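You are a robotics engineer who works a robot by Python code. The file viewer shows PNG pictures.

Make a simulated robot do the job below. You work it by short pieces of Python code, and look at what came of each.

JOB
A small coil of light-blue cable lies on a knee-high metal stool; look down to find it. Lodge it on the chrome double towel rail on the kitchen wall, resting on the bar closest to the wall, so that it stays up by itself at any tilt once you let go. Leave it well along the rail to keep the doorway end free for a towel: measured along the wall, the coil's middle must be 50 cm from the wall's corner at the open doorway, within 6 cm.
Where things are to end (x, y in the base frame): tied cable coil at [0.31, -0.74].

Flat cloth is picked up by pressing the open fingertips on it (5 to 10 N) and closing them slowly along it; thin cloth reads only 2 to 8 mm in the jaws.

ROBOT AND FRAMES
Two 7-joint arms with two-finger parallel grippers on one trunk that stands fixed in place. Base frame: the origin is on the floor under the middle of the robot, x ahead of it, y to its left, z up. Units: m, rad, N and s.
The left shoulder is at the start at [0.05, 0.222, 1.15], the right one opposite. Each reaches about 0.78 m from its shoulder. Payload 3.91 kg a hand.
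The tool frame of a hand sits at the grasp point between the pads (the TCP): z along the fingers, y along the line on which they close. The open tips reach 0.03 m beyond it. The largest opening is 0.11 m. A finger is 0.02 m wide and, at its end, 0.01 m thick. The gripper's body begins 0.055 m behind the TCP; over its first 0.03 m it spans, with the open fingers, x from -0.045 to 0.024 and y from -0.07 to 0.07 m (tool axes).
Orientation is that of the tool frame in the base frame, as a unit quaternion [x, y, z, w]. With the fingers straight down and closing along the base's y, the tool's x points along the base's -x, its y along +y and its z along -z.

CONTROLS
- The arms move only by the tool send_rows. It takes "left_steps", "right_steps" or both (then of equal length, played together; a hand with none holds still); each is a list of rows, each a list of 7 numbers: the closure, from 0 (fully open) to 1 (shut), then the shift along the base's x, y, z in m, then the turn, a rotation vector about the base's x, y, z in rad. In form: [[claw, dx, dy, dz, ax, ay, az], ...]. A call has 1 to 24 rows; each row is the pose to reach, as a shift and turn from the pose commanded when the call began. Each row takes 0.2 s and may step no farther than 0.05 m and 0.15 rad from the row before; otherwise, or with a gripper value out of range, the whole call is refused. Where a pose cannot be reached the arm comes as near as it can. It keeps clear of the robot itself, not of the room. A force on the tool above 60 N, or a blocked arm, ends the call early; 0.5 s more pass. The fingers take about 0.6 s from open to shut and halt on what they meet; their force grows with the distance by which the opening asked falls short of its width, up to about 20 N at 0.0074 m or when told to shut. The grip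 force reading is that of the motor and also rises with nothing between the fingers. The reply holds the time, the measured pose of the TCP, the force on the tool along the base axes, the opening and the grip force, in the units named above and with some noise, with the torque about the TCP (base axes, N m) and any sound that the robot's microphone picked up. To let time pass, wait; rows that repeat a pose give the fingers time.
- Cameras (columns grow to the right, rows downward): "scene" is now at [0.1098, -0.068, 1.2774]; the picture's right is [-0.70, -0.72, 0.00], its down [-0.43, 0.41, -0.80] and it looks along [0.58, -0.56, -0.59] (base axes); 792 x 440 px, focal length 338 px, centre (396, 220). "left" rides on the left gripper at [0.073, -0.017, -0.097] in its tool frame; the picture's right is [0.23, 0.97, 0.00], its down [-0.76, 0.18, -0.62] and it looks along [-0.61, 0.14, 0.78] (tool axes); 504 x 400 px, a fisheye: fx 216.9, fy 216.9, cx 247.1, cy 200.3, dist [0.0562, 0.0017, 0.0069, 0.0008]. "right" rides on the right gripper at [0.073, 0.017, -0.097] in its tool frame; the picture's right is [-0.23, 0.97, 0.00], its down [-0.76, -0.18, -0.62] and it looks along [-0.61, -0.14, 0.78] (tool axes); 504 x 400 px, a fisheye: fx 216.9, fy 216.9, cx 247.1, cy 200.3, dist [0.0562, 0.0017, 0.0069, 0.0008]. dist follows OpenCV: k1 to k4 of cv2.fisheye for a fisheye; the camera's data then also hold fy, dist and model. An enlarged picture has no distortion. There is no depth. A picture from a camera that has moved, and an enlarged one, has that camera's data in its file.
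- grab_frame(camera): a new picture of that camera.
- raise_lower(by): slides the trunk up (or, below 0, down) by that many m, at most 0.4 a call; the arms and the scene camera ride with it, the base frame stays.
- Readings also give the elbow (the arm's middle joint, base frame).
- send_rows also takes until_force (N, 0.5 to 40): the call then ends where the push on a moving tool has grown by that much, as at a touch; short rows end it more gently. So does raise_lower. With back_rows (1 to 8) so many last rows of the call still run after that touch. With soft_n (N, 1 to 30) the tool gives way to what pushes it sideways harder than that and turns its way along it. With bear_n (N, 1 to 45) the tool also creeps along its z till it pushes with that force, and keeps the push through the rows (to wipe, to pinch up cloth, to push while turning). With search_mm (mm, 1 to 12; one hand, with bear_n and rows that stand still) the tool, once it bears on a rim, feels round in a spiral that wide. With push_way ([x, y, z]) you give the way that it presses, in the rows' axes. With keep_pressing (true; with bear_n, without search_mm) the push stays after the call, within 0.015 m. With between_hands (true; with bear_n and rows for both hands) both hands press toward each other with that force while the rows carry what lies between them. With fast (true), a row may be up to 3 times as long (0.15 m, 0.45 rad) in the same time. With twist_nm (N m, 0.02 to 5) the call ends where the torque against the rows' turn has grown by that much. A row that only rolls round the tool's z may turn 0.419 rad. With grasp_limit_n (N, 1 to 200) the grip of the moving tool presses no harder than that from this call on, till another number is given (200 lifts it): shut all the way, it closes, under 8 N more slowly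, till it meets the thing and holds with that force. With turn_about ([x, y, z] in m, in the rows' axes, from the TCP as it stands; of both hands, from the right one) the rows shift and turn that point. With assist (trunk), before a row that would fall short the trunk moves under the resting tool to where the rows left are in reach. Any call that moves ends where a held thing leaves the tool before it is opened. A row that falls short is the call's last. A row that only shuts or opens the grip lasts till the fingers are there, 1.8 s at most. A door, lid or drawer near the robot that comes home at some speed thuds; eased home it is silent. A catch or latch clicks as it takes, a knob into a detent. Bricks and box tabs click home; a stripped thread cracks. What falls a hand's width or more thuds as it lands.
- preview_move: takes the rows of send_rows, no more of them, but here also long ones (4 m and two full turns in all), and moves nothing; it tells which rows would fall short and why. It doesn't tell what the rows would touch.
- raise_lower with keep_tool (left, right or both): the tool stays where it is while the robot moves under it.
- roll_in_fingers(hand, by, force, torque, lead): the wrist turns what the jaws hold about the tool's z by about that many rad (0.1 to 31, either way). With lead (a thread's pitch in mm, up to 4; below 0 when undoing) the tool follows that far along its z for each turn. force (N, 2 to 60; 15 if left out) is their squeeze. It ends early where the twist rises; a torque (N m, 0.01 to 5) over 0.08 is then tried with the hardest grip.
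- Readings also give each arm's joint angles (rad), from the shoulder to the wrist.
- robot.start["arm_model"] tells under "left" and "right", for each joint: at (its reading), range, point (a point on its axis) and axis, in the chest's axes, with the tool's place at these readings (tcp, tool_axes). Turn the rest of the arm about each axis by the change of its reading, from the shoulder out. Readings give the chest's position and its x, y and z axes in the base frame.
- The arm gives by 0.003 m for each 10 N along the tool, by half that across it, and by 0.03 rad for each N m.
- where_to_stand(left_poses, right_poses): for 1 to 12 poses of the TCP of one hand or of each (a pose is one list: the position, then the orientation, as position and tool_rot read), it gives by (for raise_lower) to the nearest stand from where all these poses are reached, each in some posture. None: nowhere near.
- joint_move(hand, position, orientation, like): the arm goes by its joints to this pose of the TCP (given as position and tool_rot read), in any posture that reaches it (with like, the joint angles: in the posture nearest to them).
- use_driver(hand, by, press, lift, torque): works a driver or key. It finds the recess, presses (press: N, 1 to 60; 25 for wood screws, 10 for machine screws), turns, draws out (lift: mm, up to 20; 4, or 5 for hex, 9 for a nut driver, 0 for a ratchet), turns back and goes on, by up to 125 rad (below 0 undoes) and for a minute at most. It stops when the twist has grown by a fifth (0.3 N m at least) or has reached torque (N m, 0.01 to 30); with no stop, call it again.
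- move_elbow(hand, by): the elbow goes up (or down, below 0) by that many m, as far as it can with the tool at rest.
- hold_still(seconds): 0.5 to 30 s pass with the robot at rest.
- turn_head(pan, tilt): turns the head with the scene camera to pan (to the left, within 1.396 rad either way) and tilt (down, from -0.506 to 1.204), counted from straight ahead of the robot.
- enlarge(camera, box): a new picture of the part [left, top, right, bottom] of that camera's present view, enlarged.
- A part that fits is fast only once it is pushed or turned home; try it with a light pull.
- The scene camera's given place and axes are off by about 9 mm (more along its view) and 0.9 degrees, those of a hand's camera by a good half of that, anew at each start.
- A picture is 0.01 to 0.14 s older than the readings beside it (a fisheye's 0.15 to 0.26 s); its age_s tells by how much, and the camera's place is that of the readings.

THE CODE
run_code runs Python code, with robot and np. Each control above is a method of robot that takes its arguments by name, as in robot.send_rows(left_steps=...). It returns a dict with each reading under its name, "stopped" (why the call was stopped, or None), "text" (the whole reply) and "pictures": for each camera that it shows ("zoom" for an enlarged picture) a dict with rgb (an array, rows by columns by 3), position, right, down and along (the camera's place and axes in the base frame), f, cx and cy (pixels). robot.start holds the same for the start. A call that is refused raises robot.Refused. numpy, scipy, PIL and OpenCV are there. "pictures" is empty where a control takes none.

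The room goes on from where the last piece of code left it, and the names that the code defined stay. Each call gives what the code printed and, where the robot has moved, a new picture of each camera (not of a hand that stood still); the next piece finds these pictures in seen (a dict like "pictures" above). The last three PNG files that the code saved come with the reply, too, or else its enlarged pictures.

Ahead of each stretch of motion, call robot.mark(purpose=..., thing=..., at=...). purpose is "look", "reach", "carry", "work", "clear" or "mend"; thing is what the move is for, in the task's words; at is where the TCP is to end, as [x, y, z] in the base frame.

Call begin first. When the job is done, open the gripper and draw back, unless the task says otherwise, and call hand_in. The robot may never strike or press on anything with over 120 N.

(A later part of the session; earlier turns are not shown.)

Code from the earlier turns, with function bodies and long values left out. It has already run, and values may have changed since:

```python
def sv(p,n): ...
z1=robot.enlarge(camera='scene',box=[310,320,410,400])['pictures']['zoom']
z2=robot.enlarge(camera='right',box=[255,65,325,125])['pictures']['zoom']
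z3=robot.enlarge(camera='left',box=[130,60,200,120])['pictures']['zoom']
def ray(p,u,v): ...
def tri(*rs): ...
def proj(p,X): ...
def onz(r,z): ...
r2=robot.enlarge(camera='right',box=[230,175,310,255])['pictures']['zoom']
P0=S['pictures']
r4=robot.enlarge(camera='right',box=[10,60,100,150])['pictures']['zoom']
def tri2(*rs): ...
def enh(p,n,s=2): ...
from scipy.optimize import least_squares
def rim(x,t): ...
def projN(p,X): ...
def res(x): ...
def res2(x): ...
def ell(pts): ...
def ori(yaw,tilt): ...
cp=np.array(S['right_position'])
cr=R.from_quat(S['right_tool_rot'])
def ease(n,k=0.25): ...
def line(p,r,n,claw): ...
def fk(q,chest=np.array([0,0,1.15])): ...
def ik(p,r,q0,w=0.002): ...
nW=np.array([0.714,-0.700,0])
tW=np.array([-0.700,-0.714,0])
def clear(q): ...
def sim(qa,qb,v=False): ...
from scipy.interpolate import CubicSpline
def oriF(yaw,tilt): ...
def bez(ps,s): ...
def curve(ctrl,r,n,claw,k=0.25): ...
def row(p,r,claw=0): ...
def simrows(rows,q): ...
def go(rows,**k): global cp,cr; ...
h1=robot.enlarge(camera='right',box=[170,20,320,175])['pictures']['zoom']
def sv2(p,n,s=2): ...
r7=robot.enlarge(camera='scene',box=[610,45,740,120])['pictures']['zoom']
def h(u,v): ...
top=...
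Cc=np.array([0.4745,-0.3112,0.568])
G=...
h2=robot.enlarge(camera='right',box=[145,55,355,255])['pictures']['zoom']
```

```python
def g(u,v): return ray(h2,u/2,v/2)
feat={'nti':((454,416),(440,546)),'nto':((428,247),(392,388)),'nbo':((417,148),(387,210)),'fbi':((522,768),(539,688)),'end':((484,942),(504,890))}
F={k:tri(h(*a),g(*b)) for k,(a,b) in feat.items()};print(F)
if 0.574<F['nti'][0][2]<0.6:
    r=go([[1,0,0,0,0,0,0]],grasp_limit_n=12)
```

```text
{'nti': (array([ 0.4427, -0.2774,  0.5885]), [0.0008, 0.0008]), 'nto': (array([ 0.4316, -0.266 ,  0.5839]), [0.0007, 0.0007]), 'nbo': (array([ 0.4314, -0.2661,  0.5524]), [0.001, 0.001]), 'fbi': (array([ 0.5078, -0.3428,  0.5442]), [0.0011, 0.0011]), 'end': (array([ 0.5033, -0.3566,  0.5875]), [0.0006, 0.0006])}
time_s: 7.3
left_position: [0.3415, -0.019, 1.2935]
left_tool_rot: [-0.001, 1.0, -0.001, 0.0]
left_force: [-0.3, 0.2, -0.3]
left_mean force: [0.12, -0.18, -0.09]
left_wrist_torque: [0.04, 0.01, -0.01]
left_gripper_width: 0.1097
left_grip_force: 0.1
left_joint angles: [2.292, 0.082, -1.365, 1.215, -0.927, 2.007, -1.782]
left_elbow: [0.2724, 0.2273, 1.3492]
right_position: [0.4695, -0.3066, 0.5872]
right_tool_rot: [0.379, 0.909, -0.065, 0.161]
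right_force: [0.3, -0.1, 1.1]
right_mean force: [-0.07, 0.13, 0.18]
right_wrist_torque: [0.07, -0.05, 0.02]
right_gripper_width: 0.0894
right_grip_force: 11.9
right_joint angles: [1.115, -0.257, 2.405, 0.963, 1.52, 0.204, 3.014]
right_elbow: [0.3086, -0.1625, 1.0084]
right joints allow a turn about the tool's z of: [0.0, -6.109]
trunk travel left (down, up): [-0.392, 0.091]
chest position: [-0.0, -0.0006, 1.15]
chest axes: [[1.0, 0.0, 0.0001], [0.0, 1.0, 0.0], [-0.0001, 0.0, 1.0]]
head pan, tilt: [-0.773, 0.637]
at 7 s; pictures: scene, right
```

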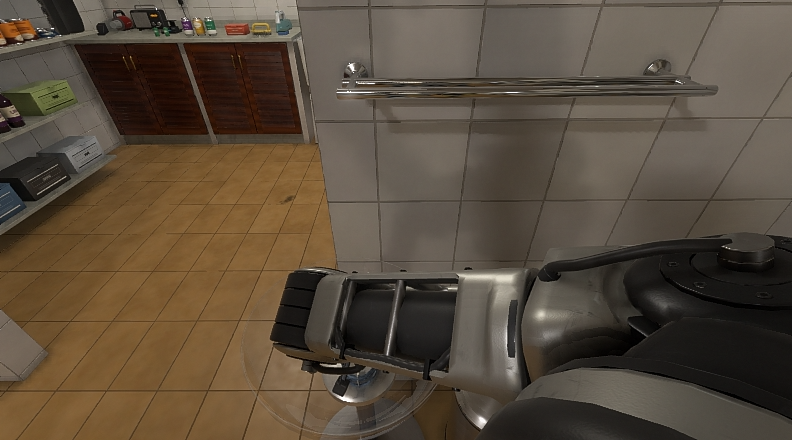

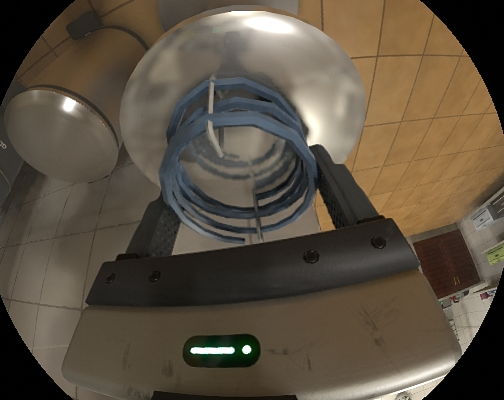

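```python
P2=dict(seen)
h3=robot.enlarge(camera='right',box=[145,55,355,255])['pictures']['zoom']
def spline(wps,r,n,claw,k=0.2):
    W=np.array([cp]+list(wps));d=np.r_[0,np.cumsum(np.linalg.norm(np.diff(W,axis=0),axis=1))]
    cs=CubicSpline(d,W,bc_type='natural');u=np.linspace(0,d[-1],400)
    L=np.r_[0,np.cumsum(np.linalg.norm(np.diff(cs(u),axis=0),axis=1))];L/=L[-1]
    rv=(r*cr.inv()).as_rotvec()
    return [[claw,*map(float,cs(np.interp(s,L,u))-cp),*map(float,rv*s)] for s in ease(n,k)]
Rp=ori(-43,20)
hov=np.array([0.299,-0.722,1.205])
rows=spline([(0.464,-0.315,0.68),(0.425,-0.395,0.80),(0.315,-0.50,0.98),(0.222,-0.58,1.14),(0.228,-0.635,1.215),hov],Rp,24,1)
A=cp+np.array(rows)[:,1:4]
print(np.c_[A,A@nW].round(3))
dmin=min(np.hypot(max(0,abs(a@nW+0.007-0.685)-0.063),max(0,abs(a[2]-0.02-1.122)-0.022))-0.009 for a in A)
t=robot.preview_move(right_steps=rows)['text'];print(t,simrows(rows,np.array(r['right_joint angles'])),dmin)
if t.startswith('every') and dmin>0.02:
    robot.mark(purpose='carry',thing='coil of light-blue cable',at=[0.30,-0.724,1.168])
    r=go(rows)
```

```text
[[ 0.469 -0.306  0.592  0.55 ]
 [ 0.469 -0.306  0.607  0.549]
 [ 0.468 -0.307  0.631  0.549]
 [ 0.466 -0.311  0.665  0.55 ]
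 [ 0.459 -0.325  0.705  0.556]
 [ 0.449 -0.35   0.744  0.565]
 [ 0.435 -0.377  0.778  0.575]
 [ 0.419 -0.405  0.813  0.582]
 [ 0.4   -0.429  0.848  0.586]
 [ 0.38  -0.451  0.884  0.587]
 [ 0.358 -0.47   0.92   0.584]
 [ 0.333 -0.488  0.955  0.58 ]
 [ 0.307 -0.505  0.99   0.573]
 [ 0.281 -0.521  1.025  0.565]
 [ 0.256 -0.539  1.06   0.56 ]
 [ 0.236 -0.558  1.097  0.559]
 [ 0.223 -0.578  1.137  0.564]
 [ 0.218 -0.601  1.177  0.577]
 [ 0.226 -0.631  1.212  0.603]
 [ 0.249 -0.666  1.222  0.643]
 [ 0.27  -0.691  1.217  0.677]
 [ 0.286 -0.708  1.211  0.7  ]
 [ 0.296 -0.719  1.206  0.714]
 [ 0.299 -0.722  1.205  0.719]]
every row is in reach (array([ 0.06 ,  0.073,  0.094, -0.   ]), array([2.33, 0.56, 1.43, 0.85, 1.15, 1.51, 2.38])) 0.03141772115828808
time_s: 13.1
left_position: [0.3403, -0.0204, 1.2921]
left_tool_rot: [-0.001, 1.0, 0.0, 0.0]
left_force: [-0.8, -0.5, -0.5]
left_wrist_torque: [-0.03, 0.0, 0.01]
left_gripper_width: 0.1097
left_grip_force: 0.0
left_joint angles: [2.29, 0.082, -1.365, 1.216, -0.929, 2.005, -1.78]
left_elbow: [0.271, 0.228, 1.3495]
right_position: [0.2614, -0.6863, 1.2111]
right_tool_rot: [0.369, 0.914, -0.061, 0.158]
right_force: [0.3, -0.8, -0.4]
right_wrist_torque: [-0.04, 0.0, -0.03]
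right_gripper_width: 0.0894
right_grip_force: 12.1
right_joint angles: [2.344, 0.414, 1.363, 1.161, 1.147, 1.508, 2.218]
right_elbow: [0.2371, -0.3612, 1.3405]
right joints allow a turn about the tool's z of: [0.698, -5.585]
the right wrist leant on something, up to 34 N
trunk travel left (down, up): [-0.393, 0.09]
chest position: [0.0004, -0.0002, 1.1514]
chest axes: [[1.0, 0.0, -0.0001], [0.0, 1.0, 0.0005], [0.0001, -0.0005, 1.0]]
head pan, tilt: [-0.773, 0.637]
stops so far: 1
stopped in row 23 (right hand): the arm was blocked (hand on something outside); the commanded pose is now the measured one
at 13 s; pictures: scene, right, 075_zoom.png
```

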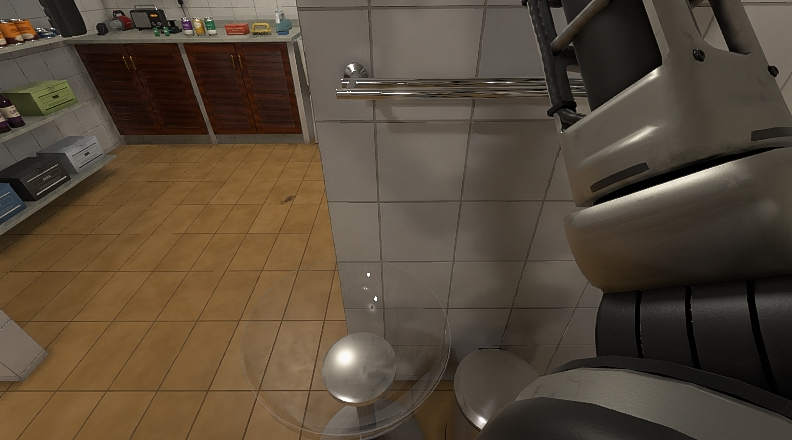

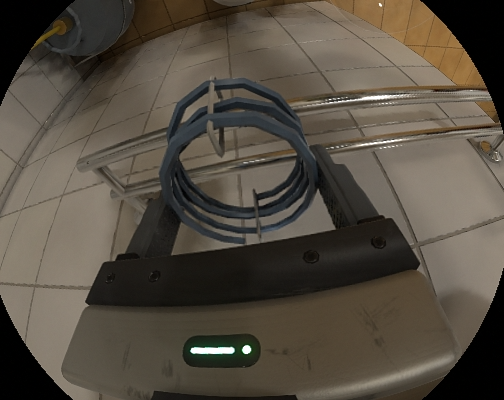

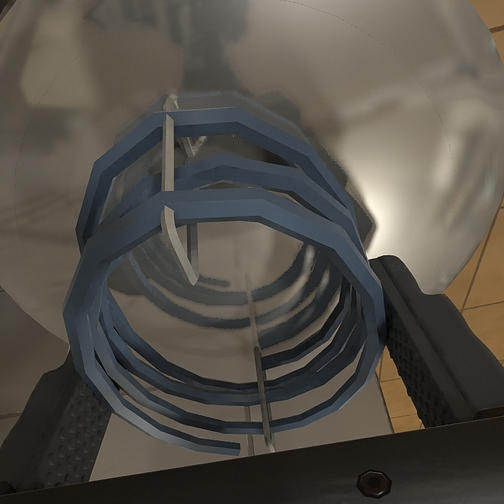

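```python
P3=dict(seen)
robot.mark(purpose='look',thing='what the wrist met above the towel rail',at=cp.tolist())
rr=robot.turn_head(pan=-0.85,tilt=0.0)
print(rr['text'])
sv2(P0['right'],'z1.png')
sv2(robot.grab_frame(camera='left')['pictures']['left'],'z2.png')
sv2(robot.grab_frame(camera='right')['pictures']['right'],'z3.png')
```

```text
time_s: 14.5
left_position: [0.3402, -0.0201, 1.2922]
left_tool_rot: [-0.001, 1.0, -0.001, 0.0]
left_force: [0.4, 0.6, -0.2]
left_wrist_torque: [-0.04, 0.03, 0.01]
left_gripper_width: 0.1097
left_grip_force: 0.0
left_joint angles: [2.29, 0.082, -1.365, 1.216, -0.929, 2.005, -1.78]
left_elbow: [0.271, 0.228, 1.3495]
right_position: [0.2608, -0.6868, 1.2131]
right_tool_rot: [0.369, 0.914, -0.061, 0.158]
right_force: [0.4, -0.2, -0.5]
right_wrist_torque: [0.0, 0.02, 0.01]
right_gripper_width: 0.0894
right_grip_force: 12.5
right_joint angles: [2.344, 0.412, 1.363, 1.162, 1.147, 1.508, 2.217]
right_elbow: [0.2395, -0.3586, 1.3384]
trunk travel left (down, up): [-0.393, 0.09]
chest position: [0.0003, 0.0001, 1.1513]
chest axes: [[1.0, 0.0, 0.0], [0.0, 1.0, 0.0001], [0.0, -0.0001, 1.0]]
head pan, tilt: [-0.85, -0.002]
stops so far: 1
at 14 s; pictures: scene, z1.png, z2.png, z3.png
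```

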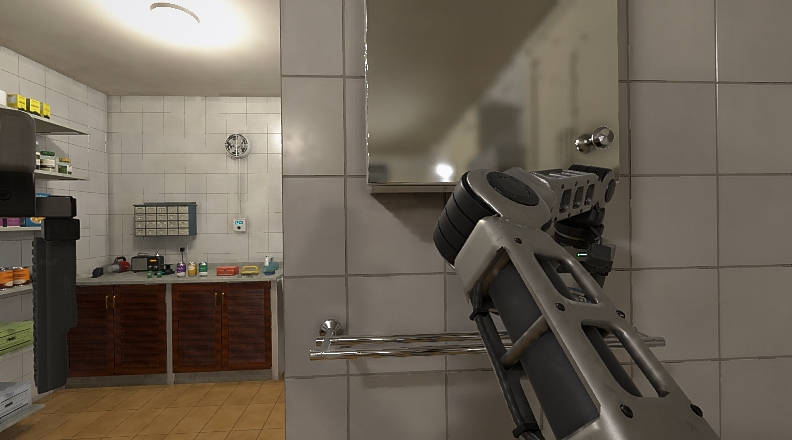

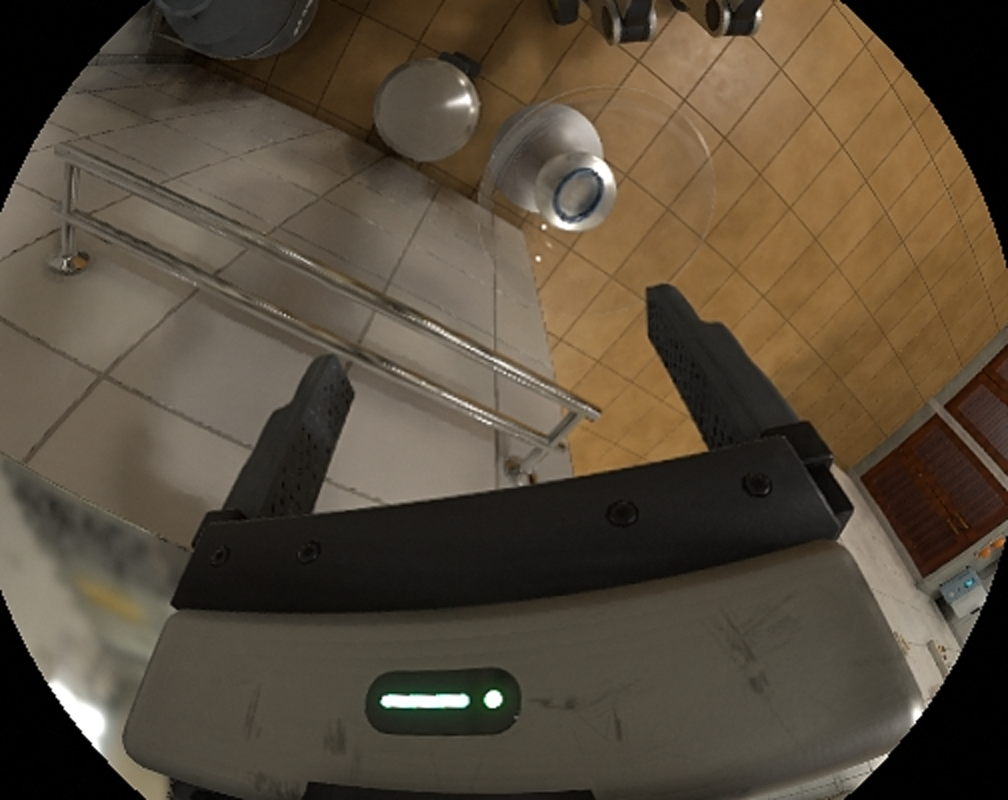

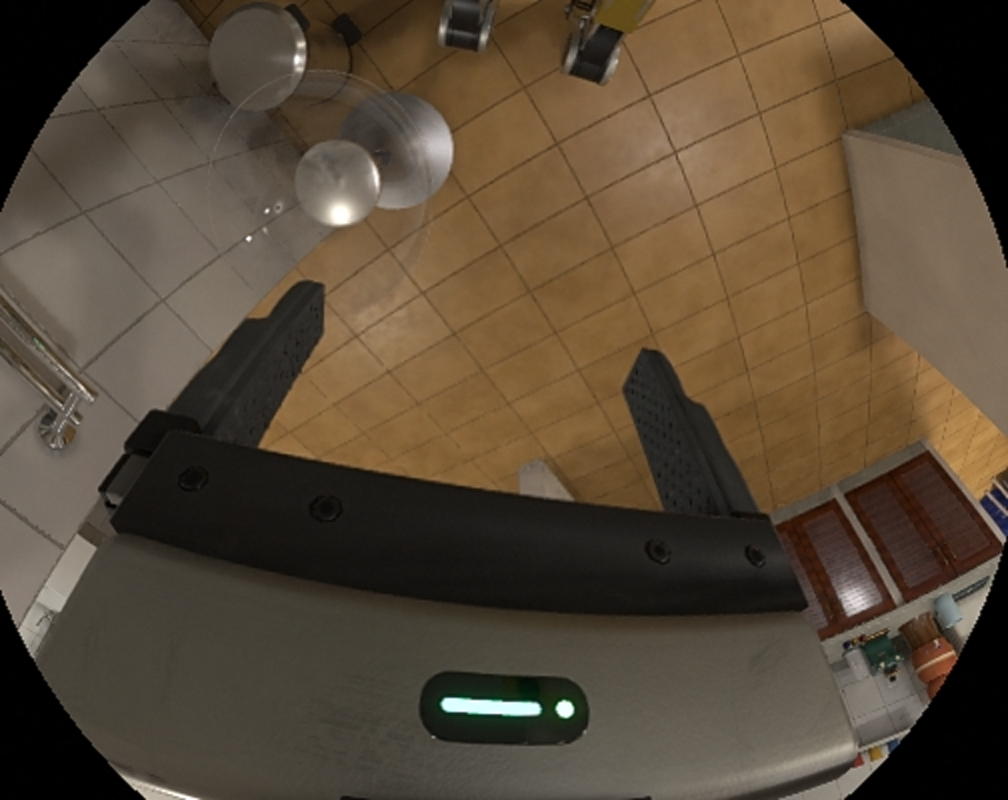

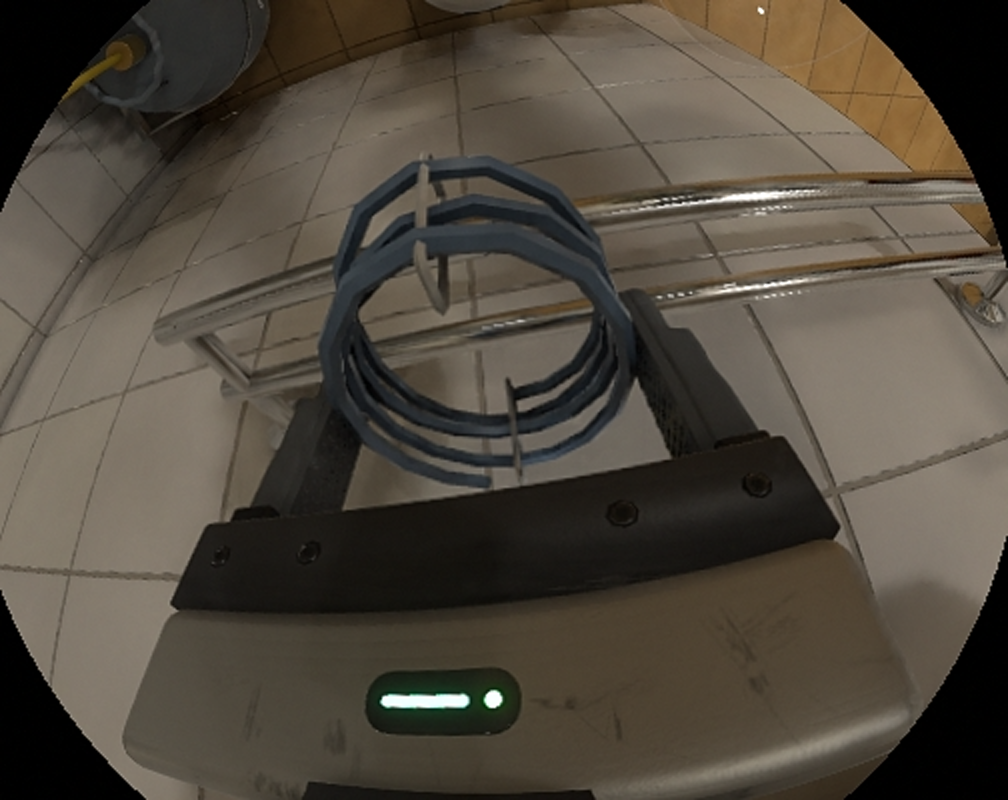

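```python
P4=dict(seen)
c1=robot.enlarge(camera='scene',box=[530,110,670,280])['pictures']['zoom']; sv2(c1,'z1.png')
c2=robot.enlarge(camera='scene',box=[335,150,465,220])['pictures']['zoom']; sv(c2,'z2.png')
h4=robot.enlarge(camera='right',box=[145,55,355,255])['pictures']['zoom']; sv2(h4,'z3.png')
def onn(r,n):
    o,d=r;X=o+d*(n-o@nW)/(d@nW);return X
def tnz(X): return np.array([X@tW,X@nW,X[2]]).round(4)
def linefit(*rs):
    A=np.zeros((2,2));b=np.zeros(2)
    for o,d in rs:
        o=np.array([o@nW,o[2]]);d=np.array([d@nW,d[2]]);d/=np.linalg.norm(d);Mx=np.eye(2)-np.outer(d,d);A+=Mx;b+=Mx@o
    return np.linalg.solve(A,b).round(4)
s4=P4['scene']
print('front bottom edge n,z',linefit(ray(s4,370,184),ray(s4,455,184),ray(P0['right'],93,274),ray(P0['right'],30,241)))
print('back bottom',tnz(onn(ray(s4,400,193),0.815)))
print([tnz(p) for p in fk(np.array(rr['right_joint angles']))[2]],tnz(cp))
```

```text
front bottom edge n,z [0.6469 1.4   ]
back bottom [0.0386 0.815  1.3996]
[array([0.0777, 0.1462, 1.15  ]), array([0.1237, 0.1912, 1.15  ]), array([0.1082, 0.2581, 1.2072]), array([0.0909, 0.4205, 1.338 ]), array([0.1532, 0.4865, 1.3634]), array([0.3081, 0.6031, 1.3906]), array([0.3077, 0.6216, 1.3388])] [0.307  0.667  1.2111]
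at 14 s; pictures: z1.png, z2.png, z3.png
```

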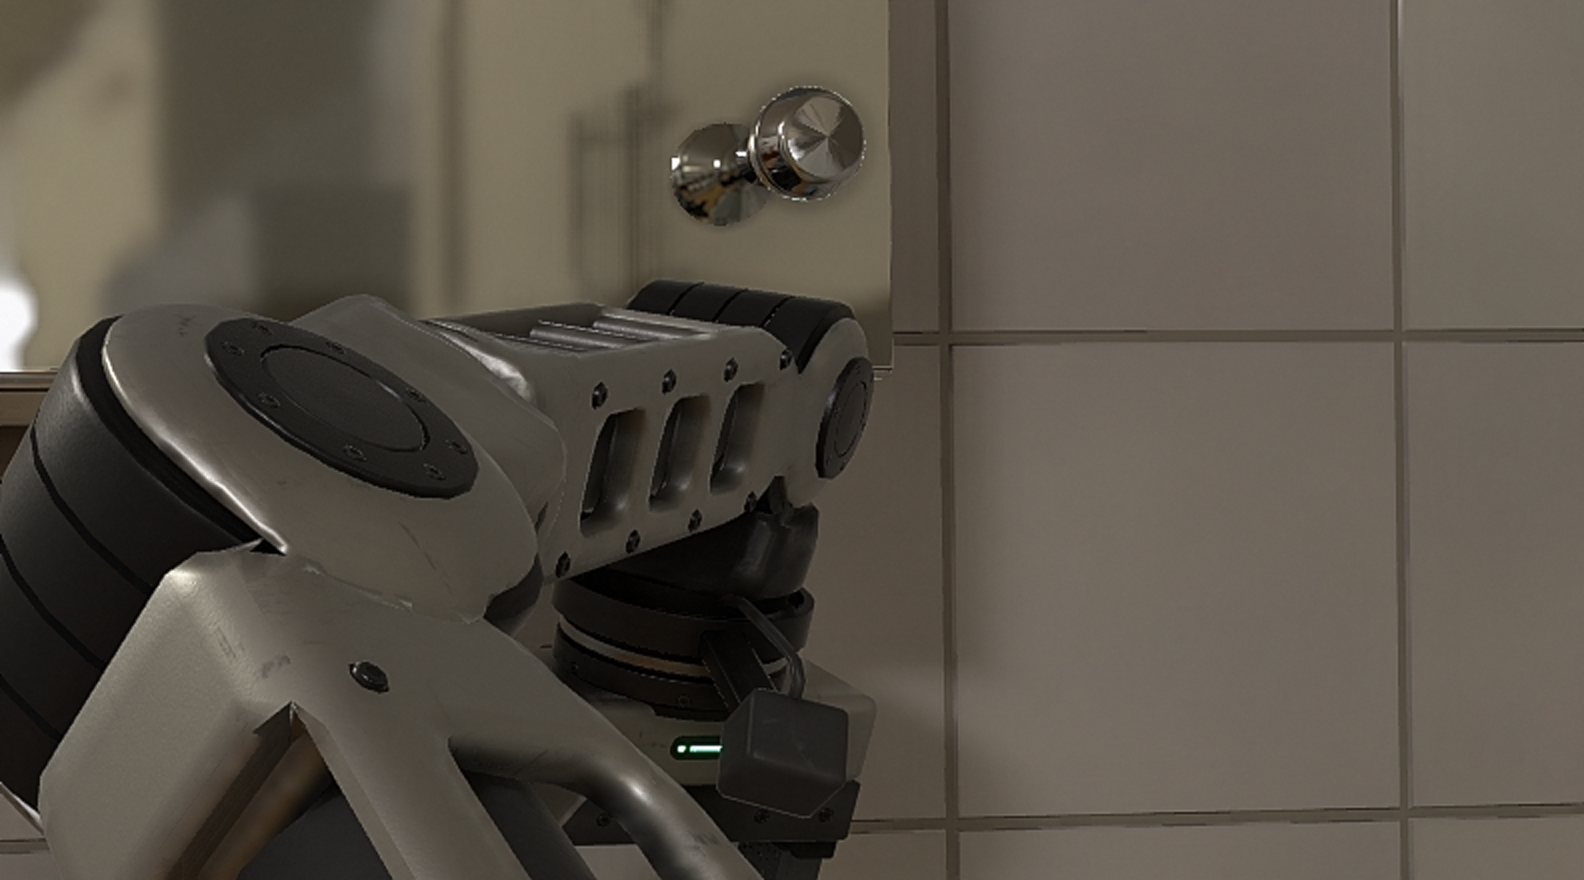

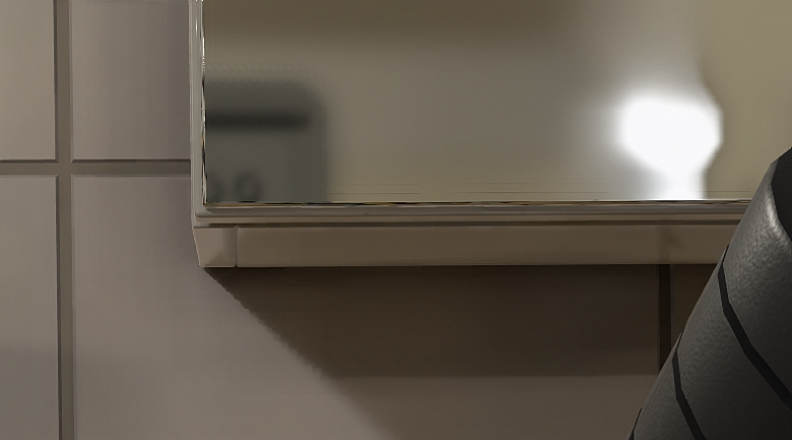

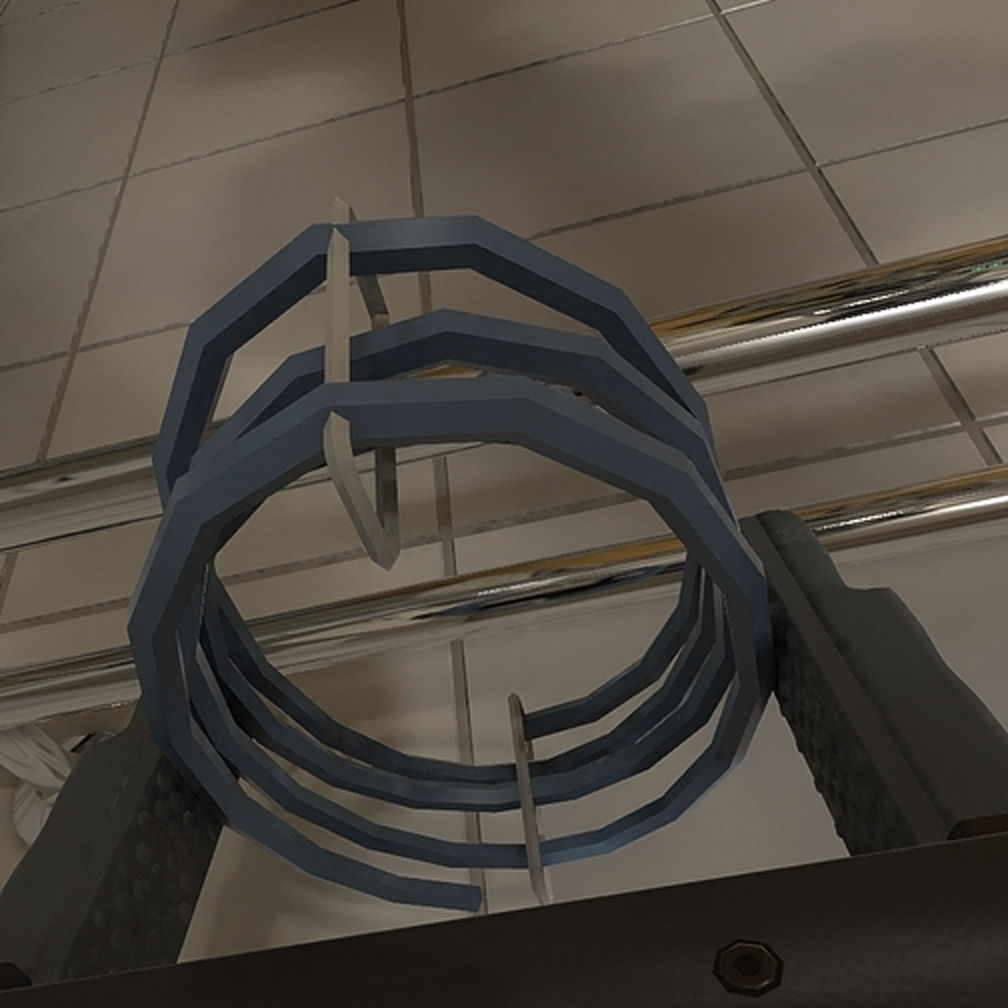

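```python
e1=robot.enlarge(camera='right',box=[68,125,168,225])['pictures']['zoom']; sv2(e1,'z1.png')
e2=robot.enlarge(camera='right',box=[400,65,504,175])['pictures']['zoom']; sv2(e2,'z2.png')
e3=robot.enlarge(camera='scene',box=[270,305,390,375])['pictures']['zoom']; sv(e3,'z3.png')
print('door corner',tnz(onn(ray(c1,891/2,378/2),0.647)),'wrist top',tnz(onn(ray(c1,680/2,280/2),0.62)),tnz(onn(ray(c1,845/2,304/2),0.585)))
print('bottom',tnz(onn(ray(c2,300,224),0.655)),tnz(onn(ray(c2,300,266),0.815)))
def ang(r): return np.degrees(np.arctan2(-r[1][2],r[1]@nW)).round(2)
print(tnz(h4['position']),tnz(P0['right']['position']))
for nm,pts in dict(o_top=[(0,470),(630,319),(1000,240)],o_bot=[(0,553),(700,397),(1000,324)],i_top=[(0,665),(450,576),(1000,466)],i_bot=[(0,728),(450,641),(1000,521)]).items():
    print(nm,[ang(ray(h4,u/2,v/2)) for u,v in pts])
```

```text
door corner [0.3777 0.647  1.4042] wrist top [0.292  0.62   1.4291] [0.3167 0.585  1.4171]
bottom [3.0000e-04 6.5500e-01 1.3979e+00] [0.0066 0.815  1.4003]
[0.2918 0.5663 1.2793] [0.1324 0.4864 1.4672]
o_top [np.float64(56.84), np.float64(56.71), np.float64(56.15)]
o_bot [np.float64(51.69), np.float64(51.44), np.float64(51.69)]
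i_top [np.float64(44.17), np.float64(43.83), np.float64(43.55)]
i_bot [np.float64(39.72), np.float64(39.56), np.float64(40.24)]
at 14 s; pictures: z1.png, z2.png, z3.png
```

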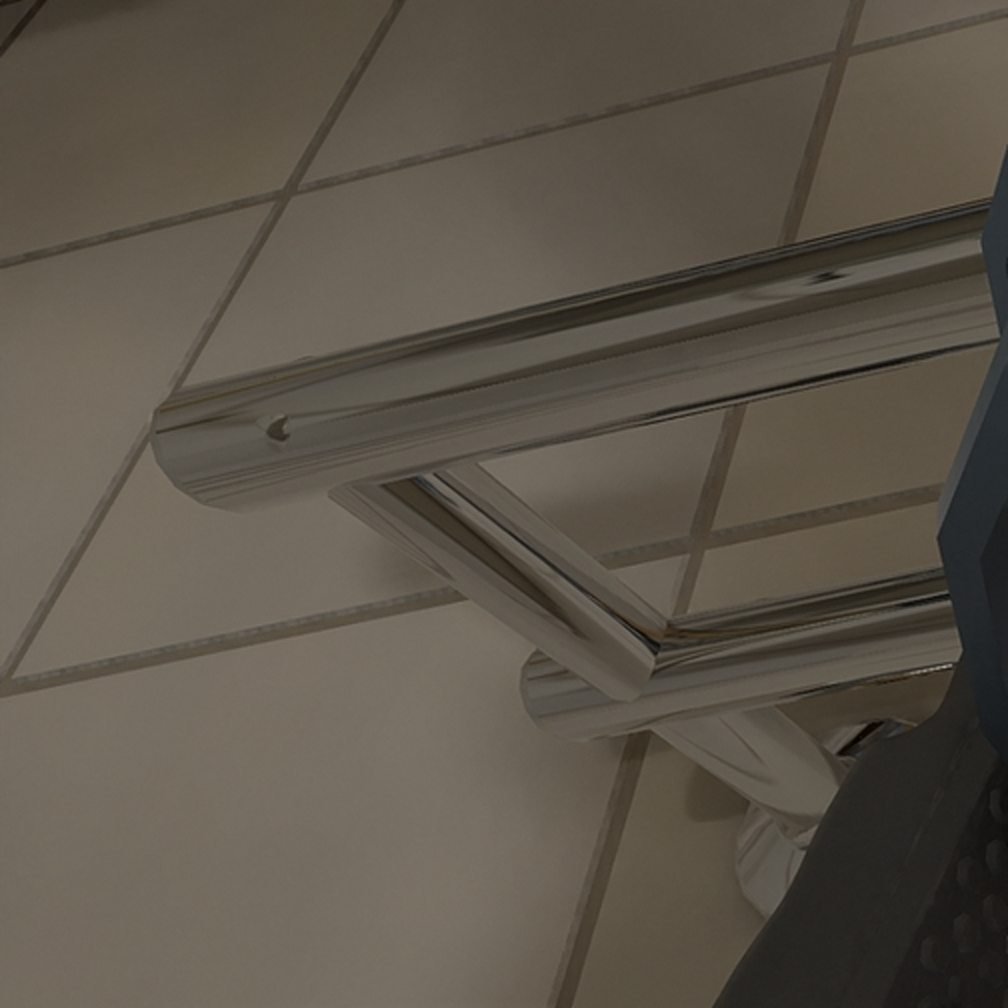

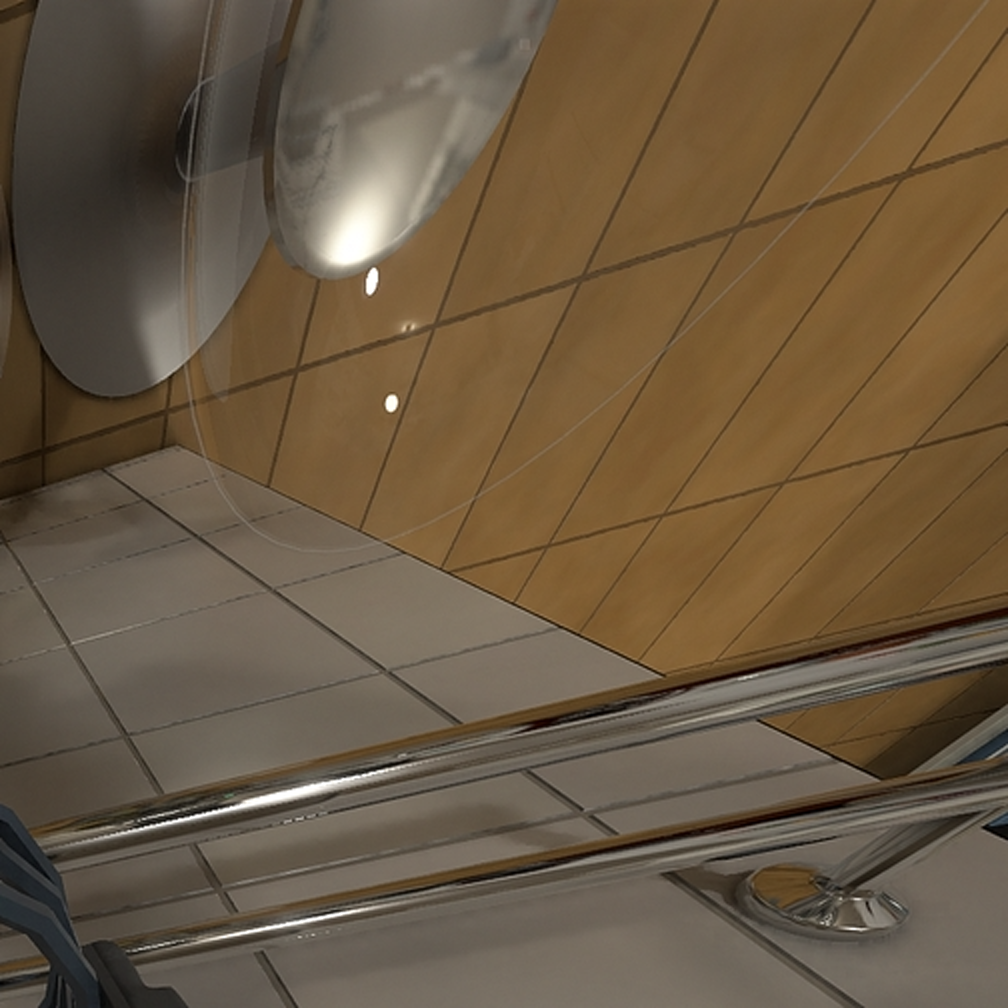

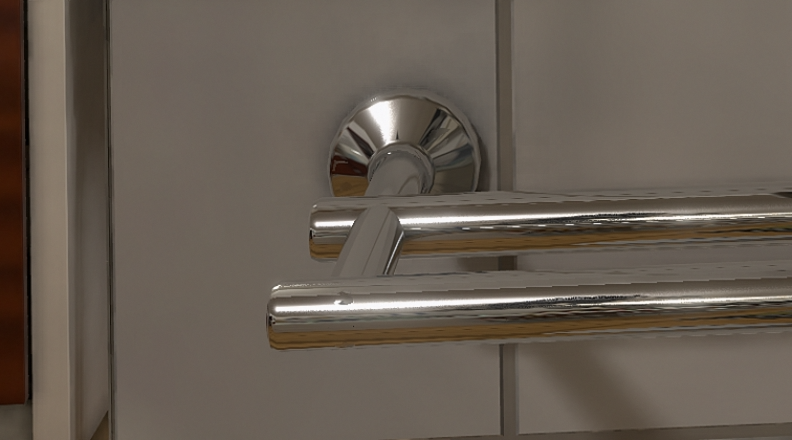

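```python
def T3(*rs):
    X,e=tri(*rs);return tnz(X),e
print('outer far',T3(ray(e1,195/2,450/2),ray(r4,141,327)),T3(ray(e1,195/2,450/2),ray(r7,635,268)))
print('inner far',T3(ray(e1,560/2,692/2),ray(r4,162,396)),T3(ray(e1,560/2,692/2),ray(r7,472,205)))
print('flange',T3(ray(e2,822/2,902/2),ray(r2,186,377)),T3(ray(e2,822/2,902/2),ray(e3,403,162)))
c=tri2(ray(e2,665/2,675/2),ray(e2,880/2,778/2),ray(r2,353,390),ray(r2,275,5));print('corner R',tnz(np.r_[c,0]))
c=tri2(ray(e2,665/2,675/2),ray(e2,880/2,778/2),ray(e3,110,200));print('corner S',tnz(np.r_[c,0]))
for z in (1.115,1.12,1.125): print(z,[round(0.5663+(1.2793-z)/np.tan(np.radians(a)),4) for a in (54.15,41.75)])
print('goal',tnz(np.array([0.31,-0.74,0])))
# coil in the tool frame (picture h3 taken on the seat)
top=[(335,405),(520,405),(665,465),(745,575),(755,680),(712,770),(610,840),(535,855),(370,872),(240,812),(168,745),(152,630),(192,505)]
print('top',ell([onz(ray(h3,u/2,v/2),0.584) for u,v in top]))
bot=[(335,250),(472,245),(612,305),(690,420),(205,335),(170,460),(530,722),(620,685),(680,600)]
print('bot',ell([onz(ray(h3,u/2,v/2),0.551) for u,v in bot]),G,h3['position'])
print('ties',tnz(onz(ray(h3,336/2,414/2),0.583)-G),tnz(onz(ray(h3,545/2,900/2),0.587)-G))
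```

```text
outer far (array([0.506 , 0.6835, 1.1155]), [0.0007, 0.0007]) (array([0.4788, 0.6737, 1.1291]), [0.007, 0.007])
inner far (array([0.5036, 0.7478, 1.1168]), [0.0002, 0.0002]) (array([0.478 , 0.7346, 1.129 ]), [0.0074, 0.0074])
flange (array([-0.096 ,  0.804 ,  1.1191]), [0.0015, 0.0015]) (array([-0.0981,  0.8072,  1.1225]), [0.0035, 0.0035])
corner R [-0.1912  0.8114  0.    ]
corner S [-0.1896  0.8106  0.    ]
1.115 [np.float64(0.685), np.float64(0.7504)]
1.12 [np.float64(0.6814), np.float64(0.7448)]
1.125 [np.float64(0.6778), np.float64(0.7392)]
goal [0.3114 0.7393 0.    ]
top (array([ 0.4672, -0.3112,  0.0557,  0.0428]), np.float64(-55.3))
bot (array([ 0.4679, -0.311 ,  0.0543,  0.0421]), np.float64(-45.2)) [ 0.46954218 -0.30624218  0.5872637 ] [ 0.4091 -0.2235  0.6518]
ties [ 0.0033 -0.0531 -0.0043] [ 0.0049  0.0702 -0.0003]
at 14 s; pictures: none, as the robot has not moved
```

```python
def W(t,n,z): return tW*t+nW*n+np.array([0,0,z])
def rows_tnz(L,claw):
    out=[]
    for t,n,z,tl in L:
        out.append([claw,*map(float,W(t,n,z)-cp),*map(float,(ori(-43,tl)*cr.inv()).as_rotvec())])
    return out
def report(L):
    for t,n,z,tl in L:
        a=np.radians(tl);w=np.array([n-0.19*np.sin(a),z+0.19*np.cos(a)])
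        dw=np.hypot(max(0,0.647-w[0]),max(0,1.399-w[1]))-0.035
        b=a-np.radians(20);s=np.linspace(-0.056,0.066,40)
        B=np.c_[n+s*np.cos(b)+0.041*np.sin(b),z+s*np.sin(b)-0.041*np.cos(b)]
        dc=[np.linalg.norm(B-[m,1.117],axis=1).min()-0.009 for m in (0.6835,0.748)]
        print(np.round([t,n,z,tl],3),'wrist gap',round(dw,3),'coil gaps',np.round(dc,3))
L=[bez([[*tnz(cp),20],[0.306,0.668,1.183,29],[0.305,0.70,1.184,31],[0.305,0.722,1.178,24]],s) for s in ease(8)]
report(L)
rows=rows_tnz(L,1)
t=robot.preview_move(right_steps=rows)['text'];print(t)
if t.startswith('every'):
    robot.mark(purpose='carry',thing='coil of light-blue cable',at=W(0.305,0.725,1.166).tolist())
    r=go(rows);print(tnz(np.array(r['right_position'])))
    c3=robot.enlarge(camera='scene',box=[480,130,680,370])['pictures']['zoom']; sv2(c3,'z1.png')
    h5=robot.enlarge(camera='right',box=[145,55,355,255])['pictures']['zoom']; sv2(h5,'z2.png')
```

```text
[ 0.307  0.667  1.208 21.088] wrist gap 0.015 coil gaps [0.041 0.044]
[ 0.307  0.67   1.199 23.907] wrist gap 0.025 coil gaps [0.033 0.038]
[ 0.306  0.677  1.191 26.593] wrist gap 0.032 coil gaps [0.025 0.032]
[ 0.306  0.687  1.186 28.   ] wrist gap 0.032 coil gaps [0.018 0.027]
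[ 0.305  0.698  1.183 28.074] wrist gap 0.027 coil gaps [0.013 0.022]
[ 0.305  0.71   1.181 26.759] wrist gap 0.019 coil gaps [0.01  0.018]
[ 0.305  0.719  1.179 24.828] wrist gap 0.013 coil gaps [0.008 0.014]
[ 0.305  0.722  1.178 24.   ] wrist gap 0.012 coil gaps [0.008 0.013]
every row is in reach
time_s: 16.4
left_position: [0.3403, -0.0201, 1.2922]
left_tool_rot: [-0.001, 1.0, -0.001, 0.0]
left_force: [0.3, 0.2, 0.5]
left_wrist_torque: [0.03, 0.01, -0.02]
left_gripper_width: 0.1097
left_grip_force: 0.1
left_joint angles: [2.29, 0.082, -1.365, 1.216, -0.929, 2.005, -1.78]
left_elbow: [0.271, 0.228, 1.3495]
right_position: [0.3019, -0.7229, 1.1788]
right_tool_rot: [0.358, 0.91, -0.077, 0.194]
right_force: [-0.2, -0.2, -1.3]
right_wrist_torque: [0.0, 0.0, -0.04]
right_gripper_width: 0.0894
right_grip_force: 12.2
right_joint angles: [2.267, 0.508, 1.457, 1.037, 1.248, 1.389, 2.267]
right_elbow: [0.2404, -0.3852, 1.3127]
right joints allow a turn about the tool's z of: [0.698, -5.76]
trunk travel left (down, up): [-0.393, 0.09]
chest position: [0.0004, 0.0001, 1.1514]
chest axes: [[1.0, 0.0, -0.0001], [0.0, 1.0, 0.0001], [0.0001, -0.0001, 1.0]]
head pan, tilt: [-0.85, -0.002]
stops so far: 1
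[0.3048 0.7216 1.1788]
at 16 s; pictures: scene, right, z1.png, z2.png
```

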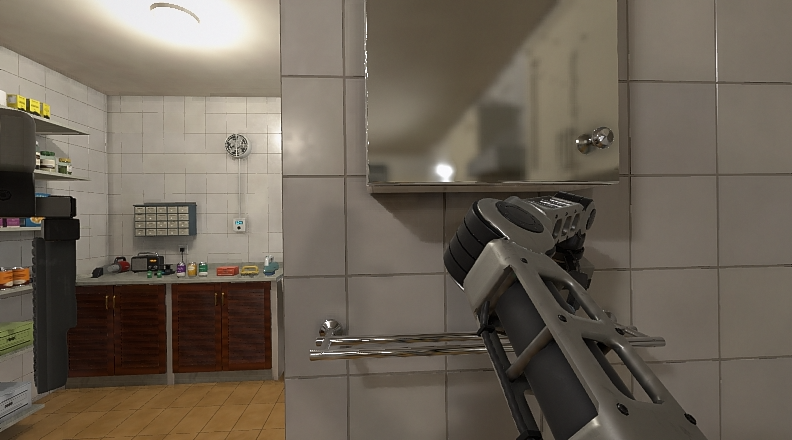

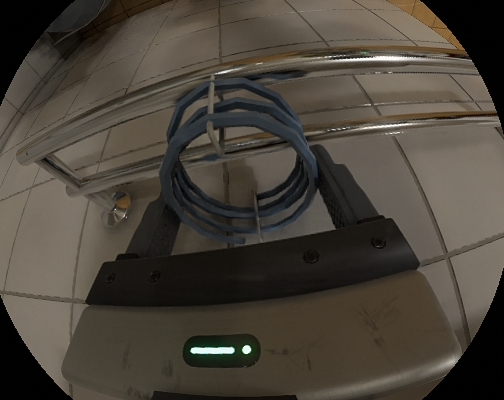

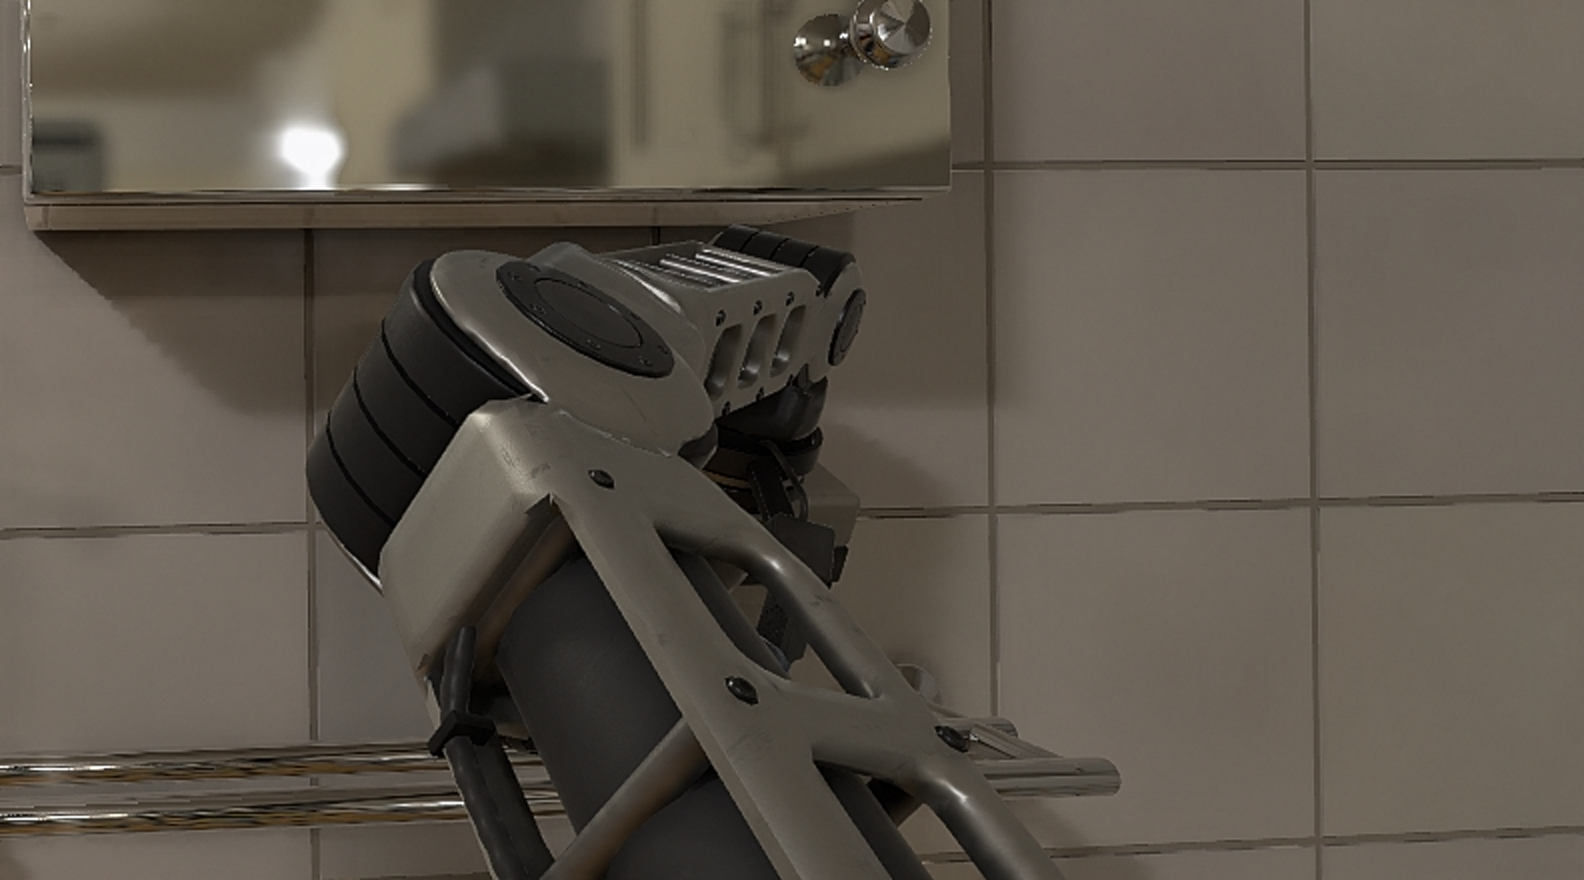

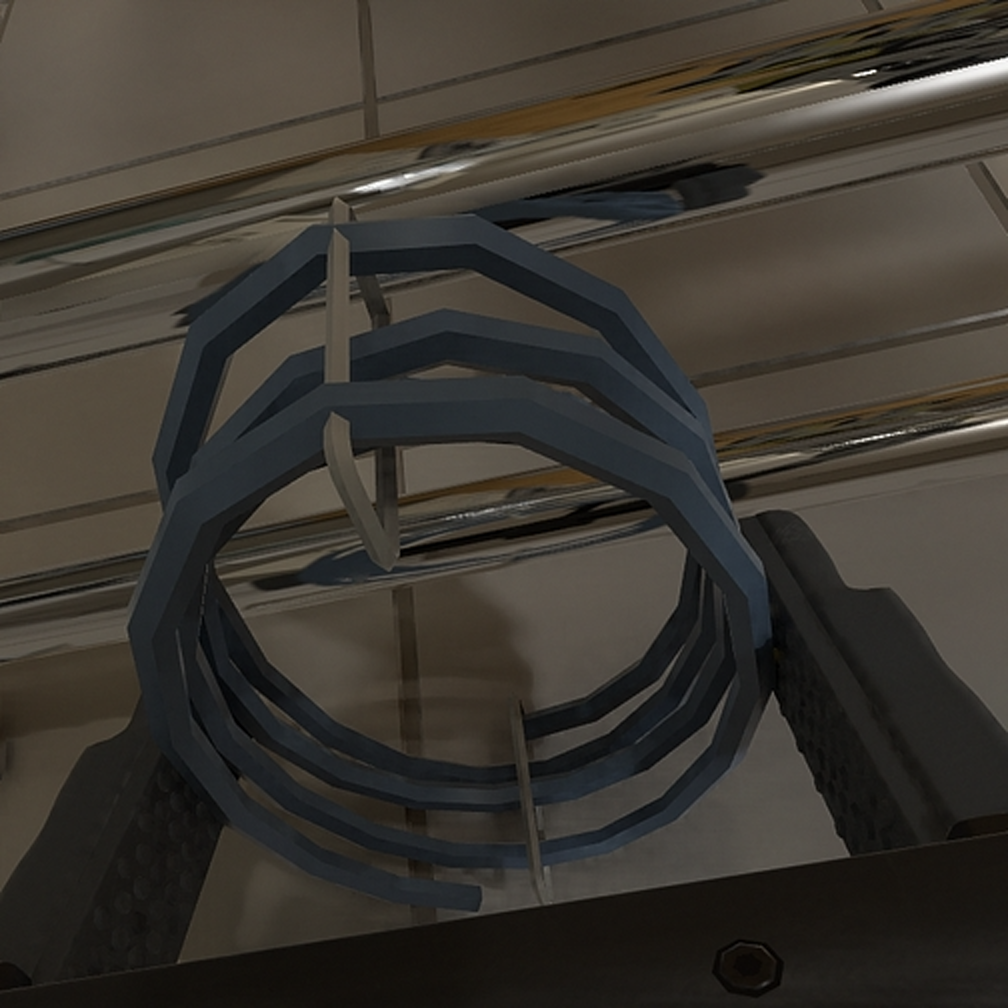

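```python
def bar(ps):
    def e(x):
        o=[]
        for p,(u,v),sg in ps:
            a,d=ray(p,u/2,v/2);a=np.array([a@nW,a[2]]);d=np.array([d@nW,d[2]]);d/=np.linalg.norm(d)
            q=x[:2]-a;o.append(d[0]*q[1]-d[1]*q[0]-sg*x[2])
        return o
    return least_squares(e,[0.7,1.117,0.009]).x.round(4)
bo=bar([(h4,(630,319),1),(h4,(700,397),-1),(h5,(370,137),1),(h5,(700,222),-1)])
bi=bar([(h4,(450,576),1),(h4,(450,641),-1),(h5,(450,492),1),(h5,(450,577),-1)])
print(bo,bi)
if abs(bo[0]-0.6835)<0.004 and abs(bo[1]-1.117)<0.005:
    n0=bo[0]+0.0405
    L=[(0.305,0.7225,1.174,22),(0.305,n0,1.170,20.5),(0.305,n0,1.167,20),(0.305,n0,1.165,20),(0.305,n0,1.163,20),(0.305,n0,1.161,20),(0.305,n0,1.159,20),(0.305,n0,1.157,20),(0.305,n0,1.155,20)]
    r=go(rows_tnz(L,1),until_force=2.5);print(tnz(cp))
    h6=robot.enlarge(camera='right',box=[145,55,355,255])['pictures']['zoom']; sv2(h6,'z2.png')
```

```text
[0.6888 1.1103 0.0098] [0.8379 1.0383 0.0138]
at 16 s; pictures: none, as the robot has not moved
```

```python
print(tnz(h5['position']))
for nm,pts in dict(o_top=[(0,232),(370,137),(900,4)],o_bot=[(0,376),(700,222),(1000,156)],i_top=[(0,588),(450,492),(1000,375)],i_bot=[(0,664),(450,577),(1000,470)]).items():
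    print(nm,[ang(ray(h5,u/2,v/2)) for u,v in pts])
e4=robot.enlarge(camera='right',box=[10,110,140,240])['pictures']['zoom']; sv2(e4,'z1.png')
print([2*proj(e4,W(0.505,n,1.116)) for n in (0.6835,0.748)])
```

```text
[0.2913 0.6163 1.238 ]
o_top [np.float64(64.37), np.float64(64.29), np.float64(64.07)]
o_bot [np.float64(57.17), np.float64(56.52), np.float64(56.27)]
i_top [np.float64(44.36), np.float64(44.58), np.float64(44.78)]
i_bot [np.float64(39.2), np.float64(39.19), np.float64(39.22)]
[array([236.27518841, 420.49490866]), array([630.28450695, 609.58307118])]
at 16 s; pictures: z1.png
```

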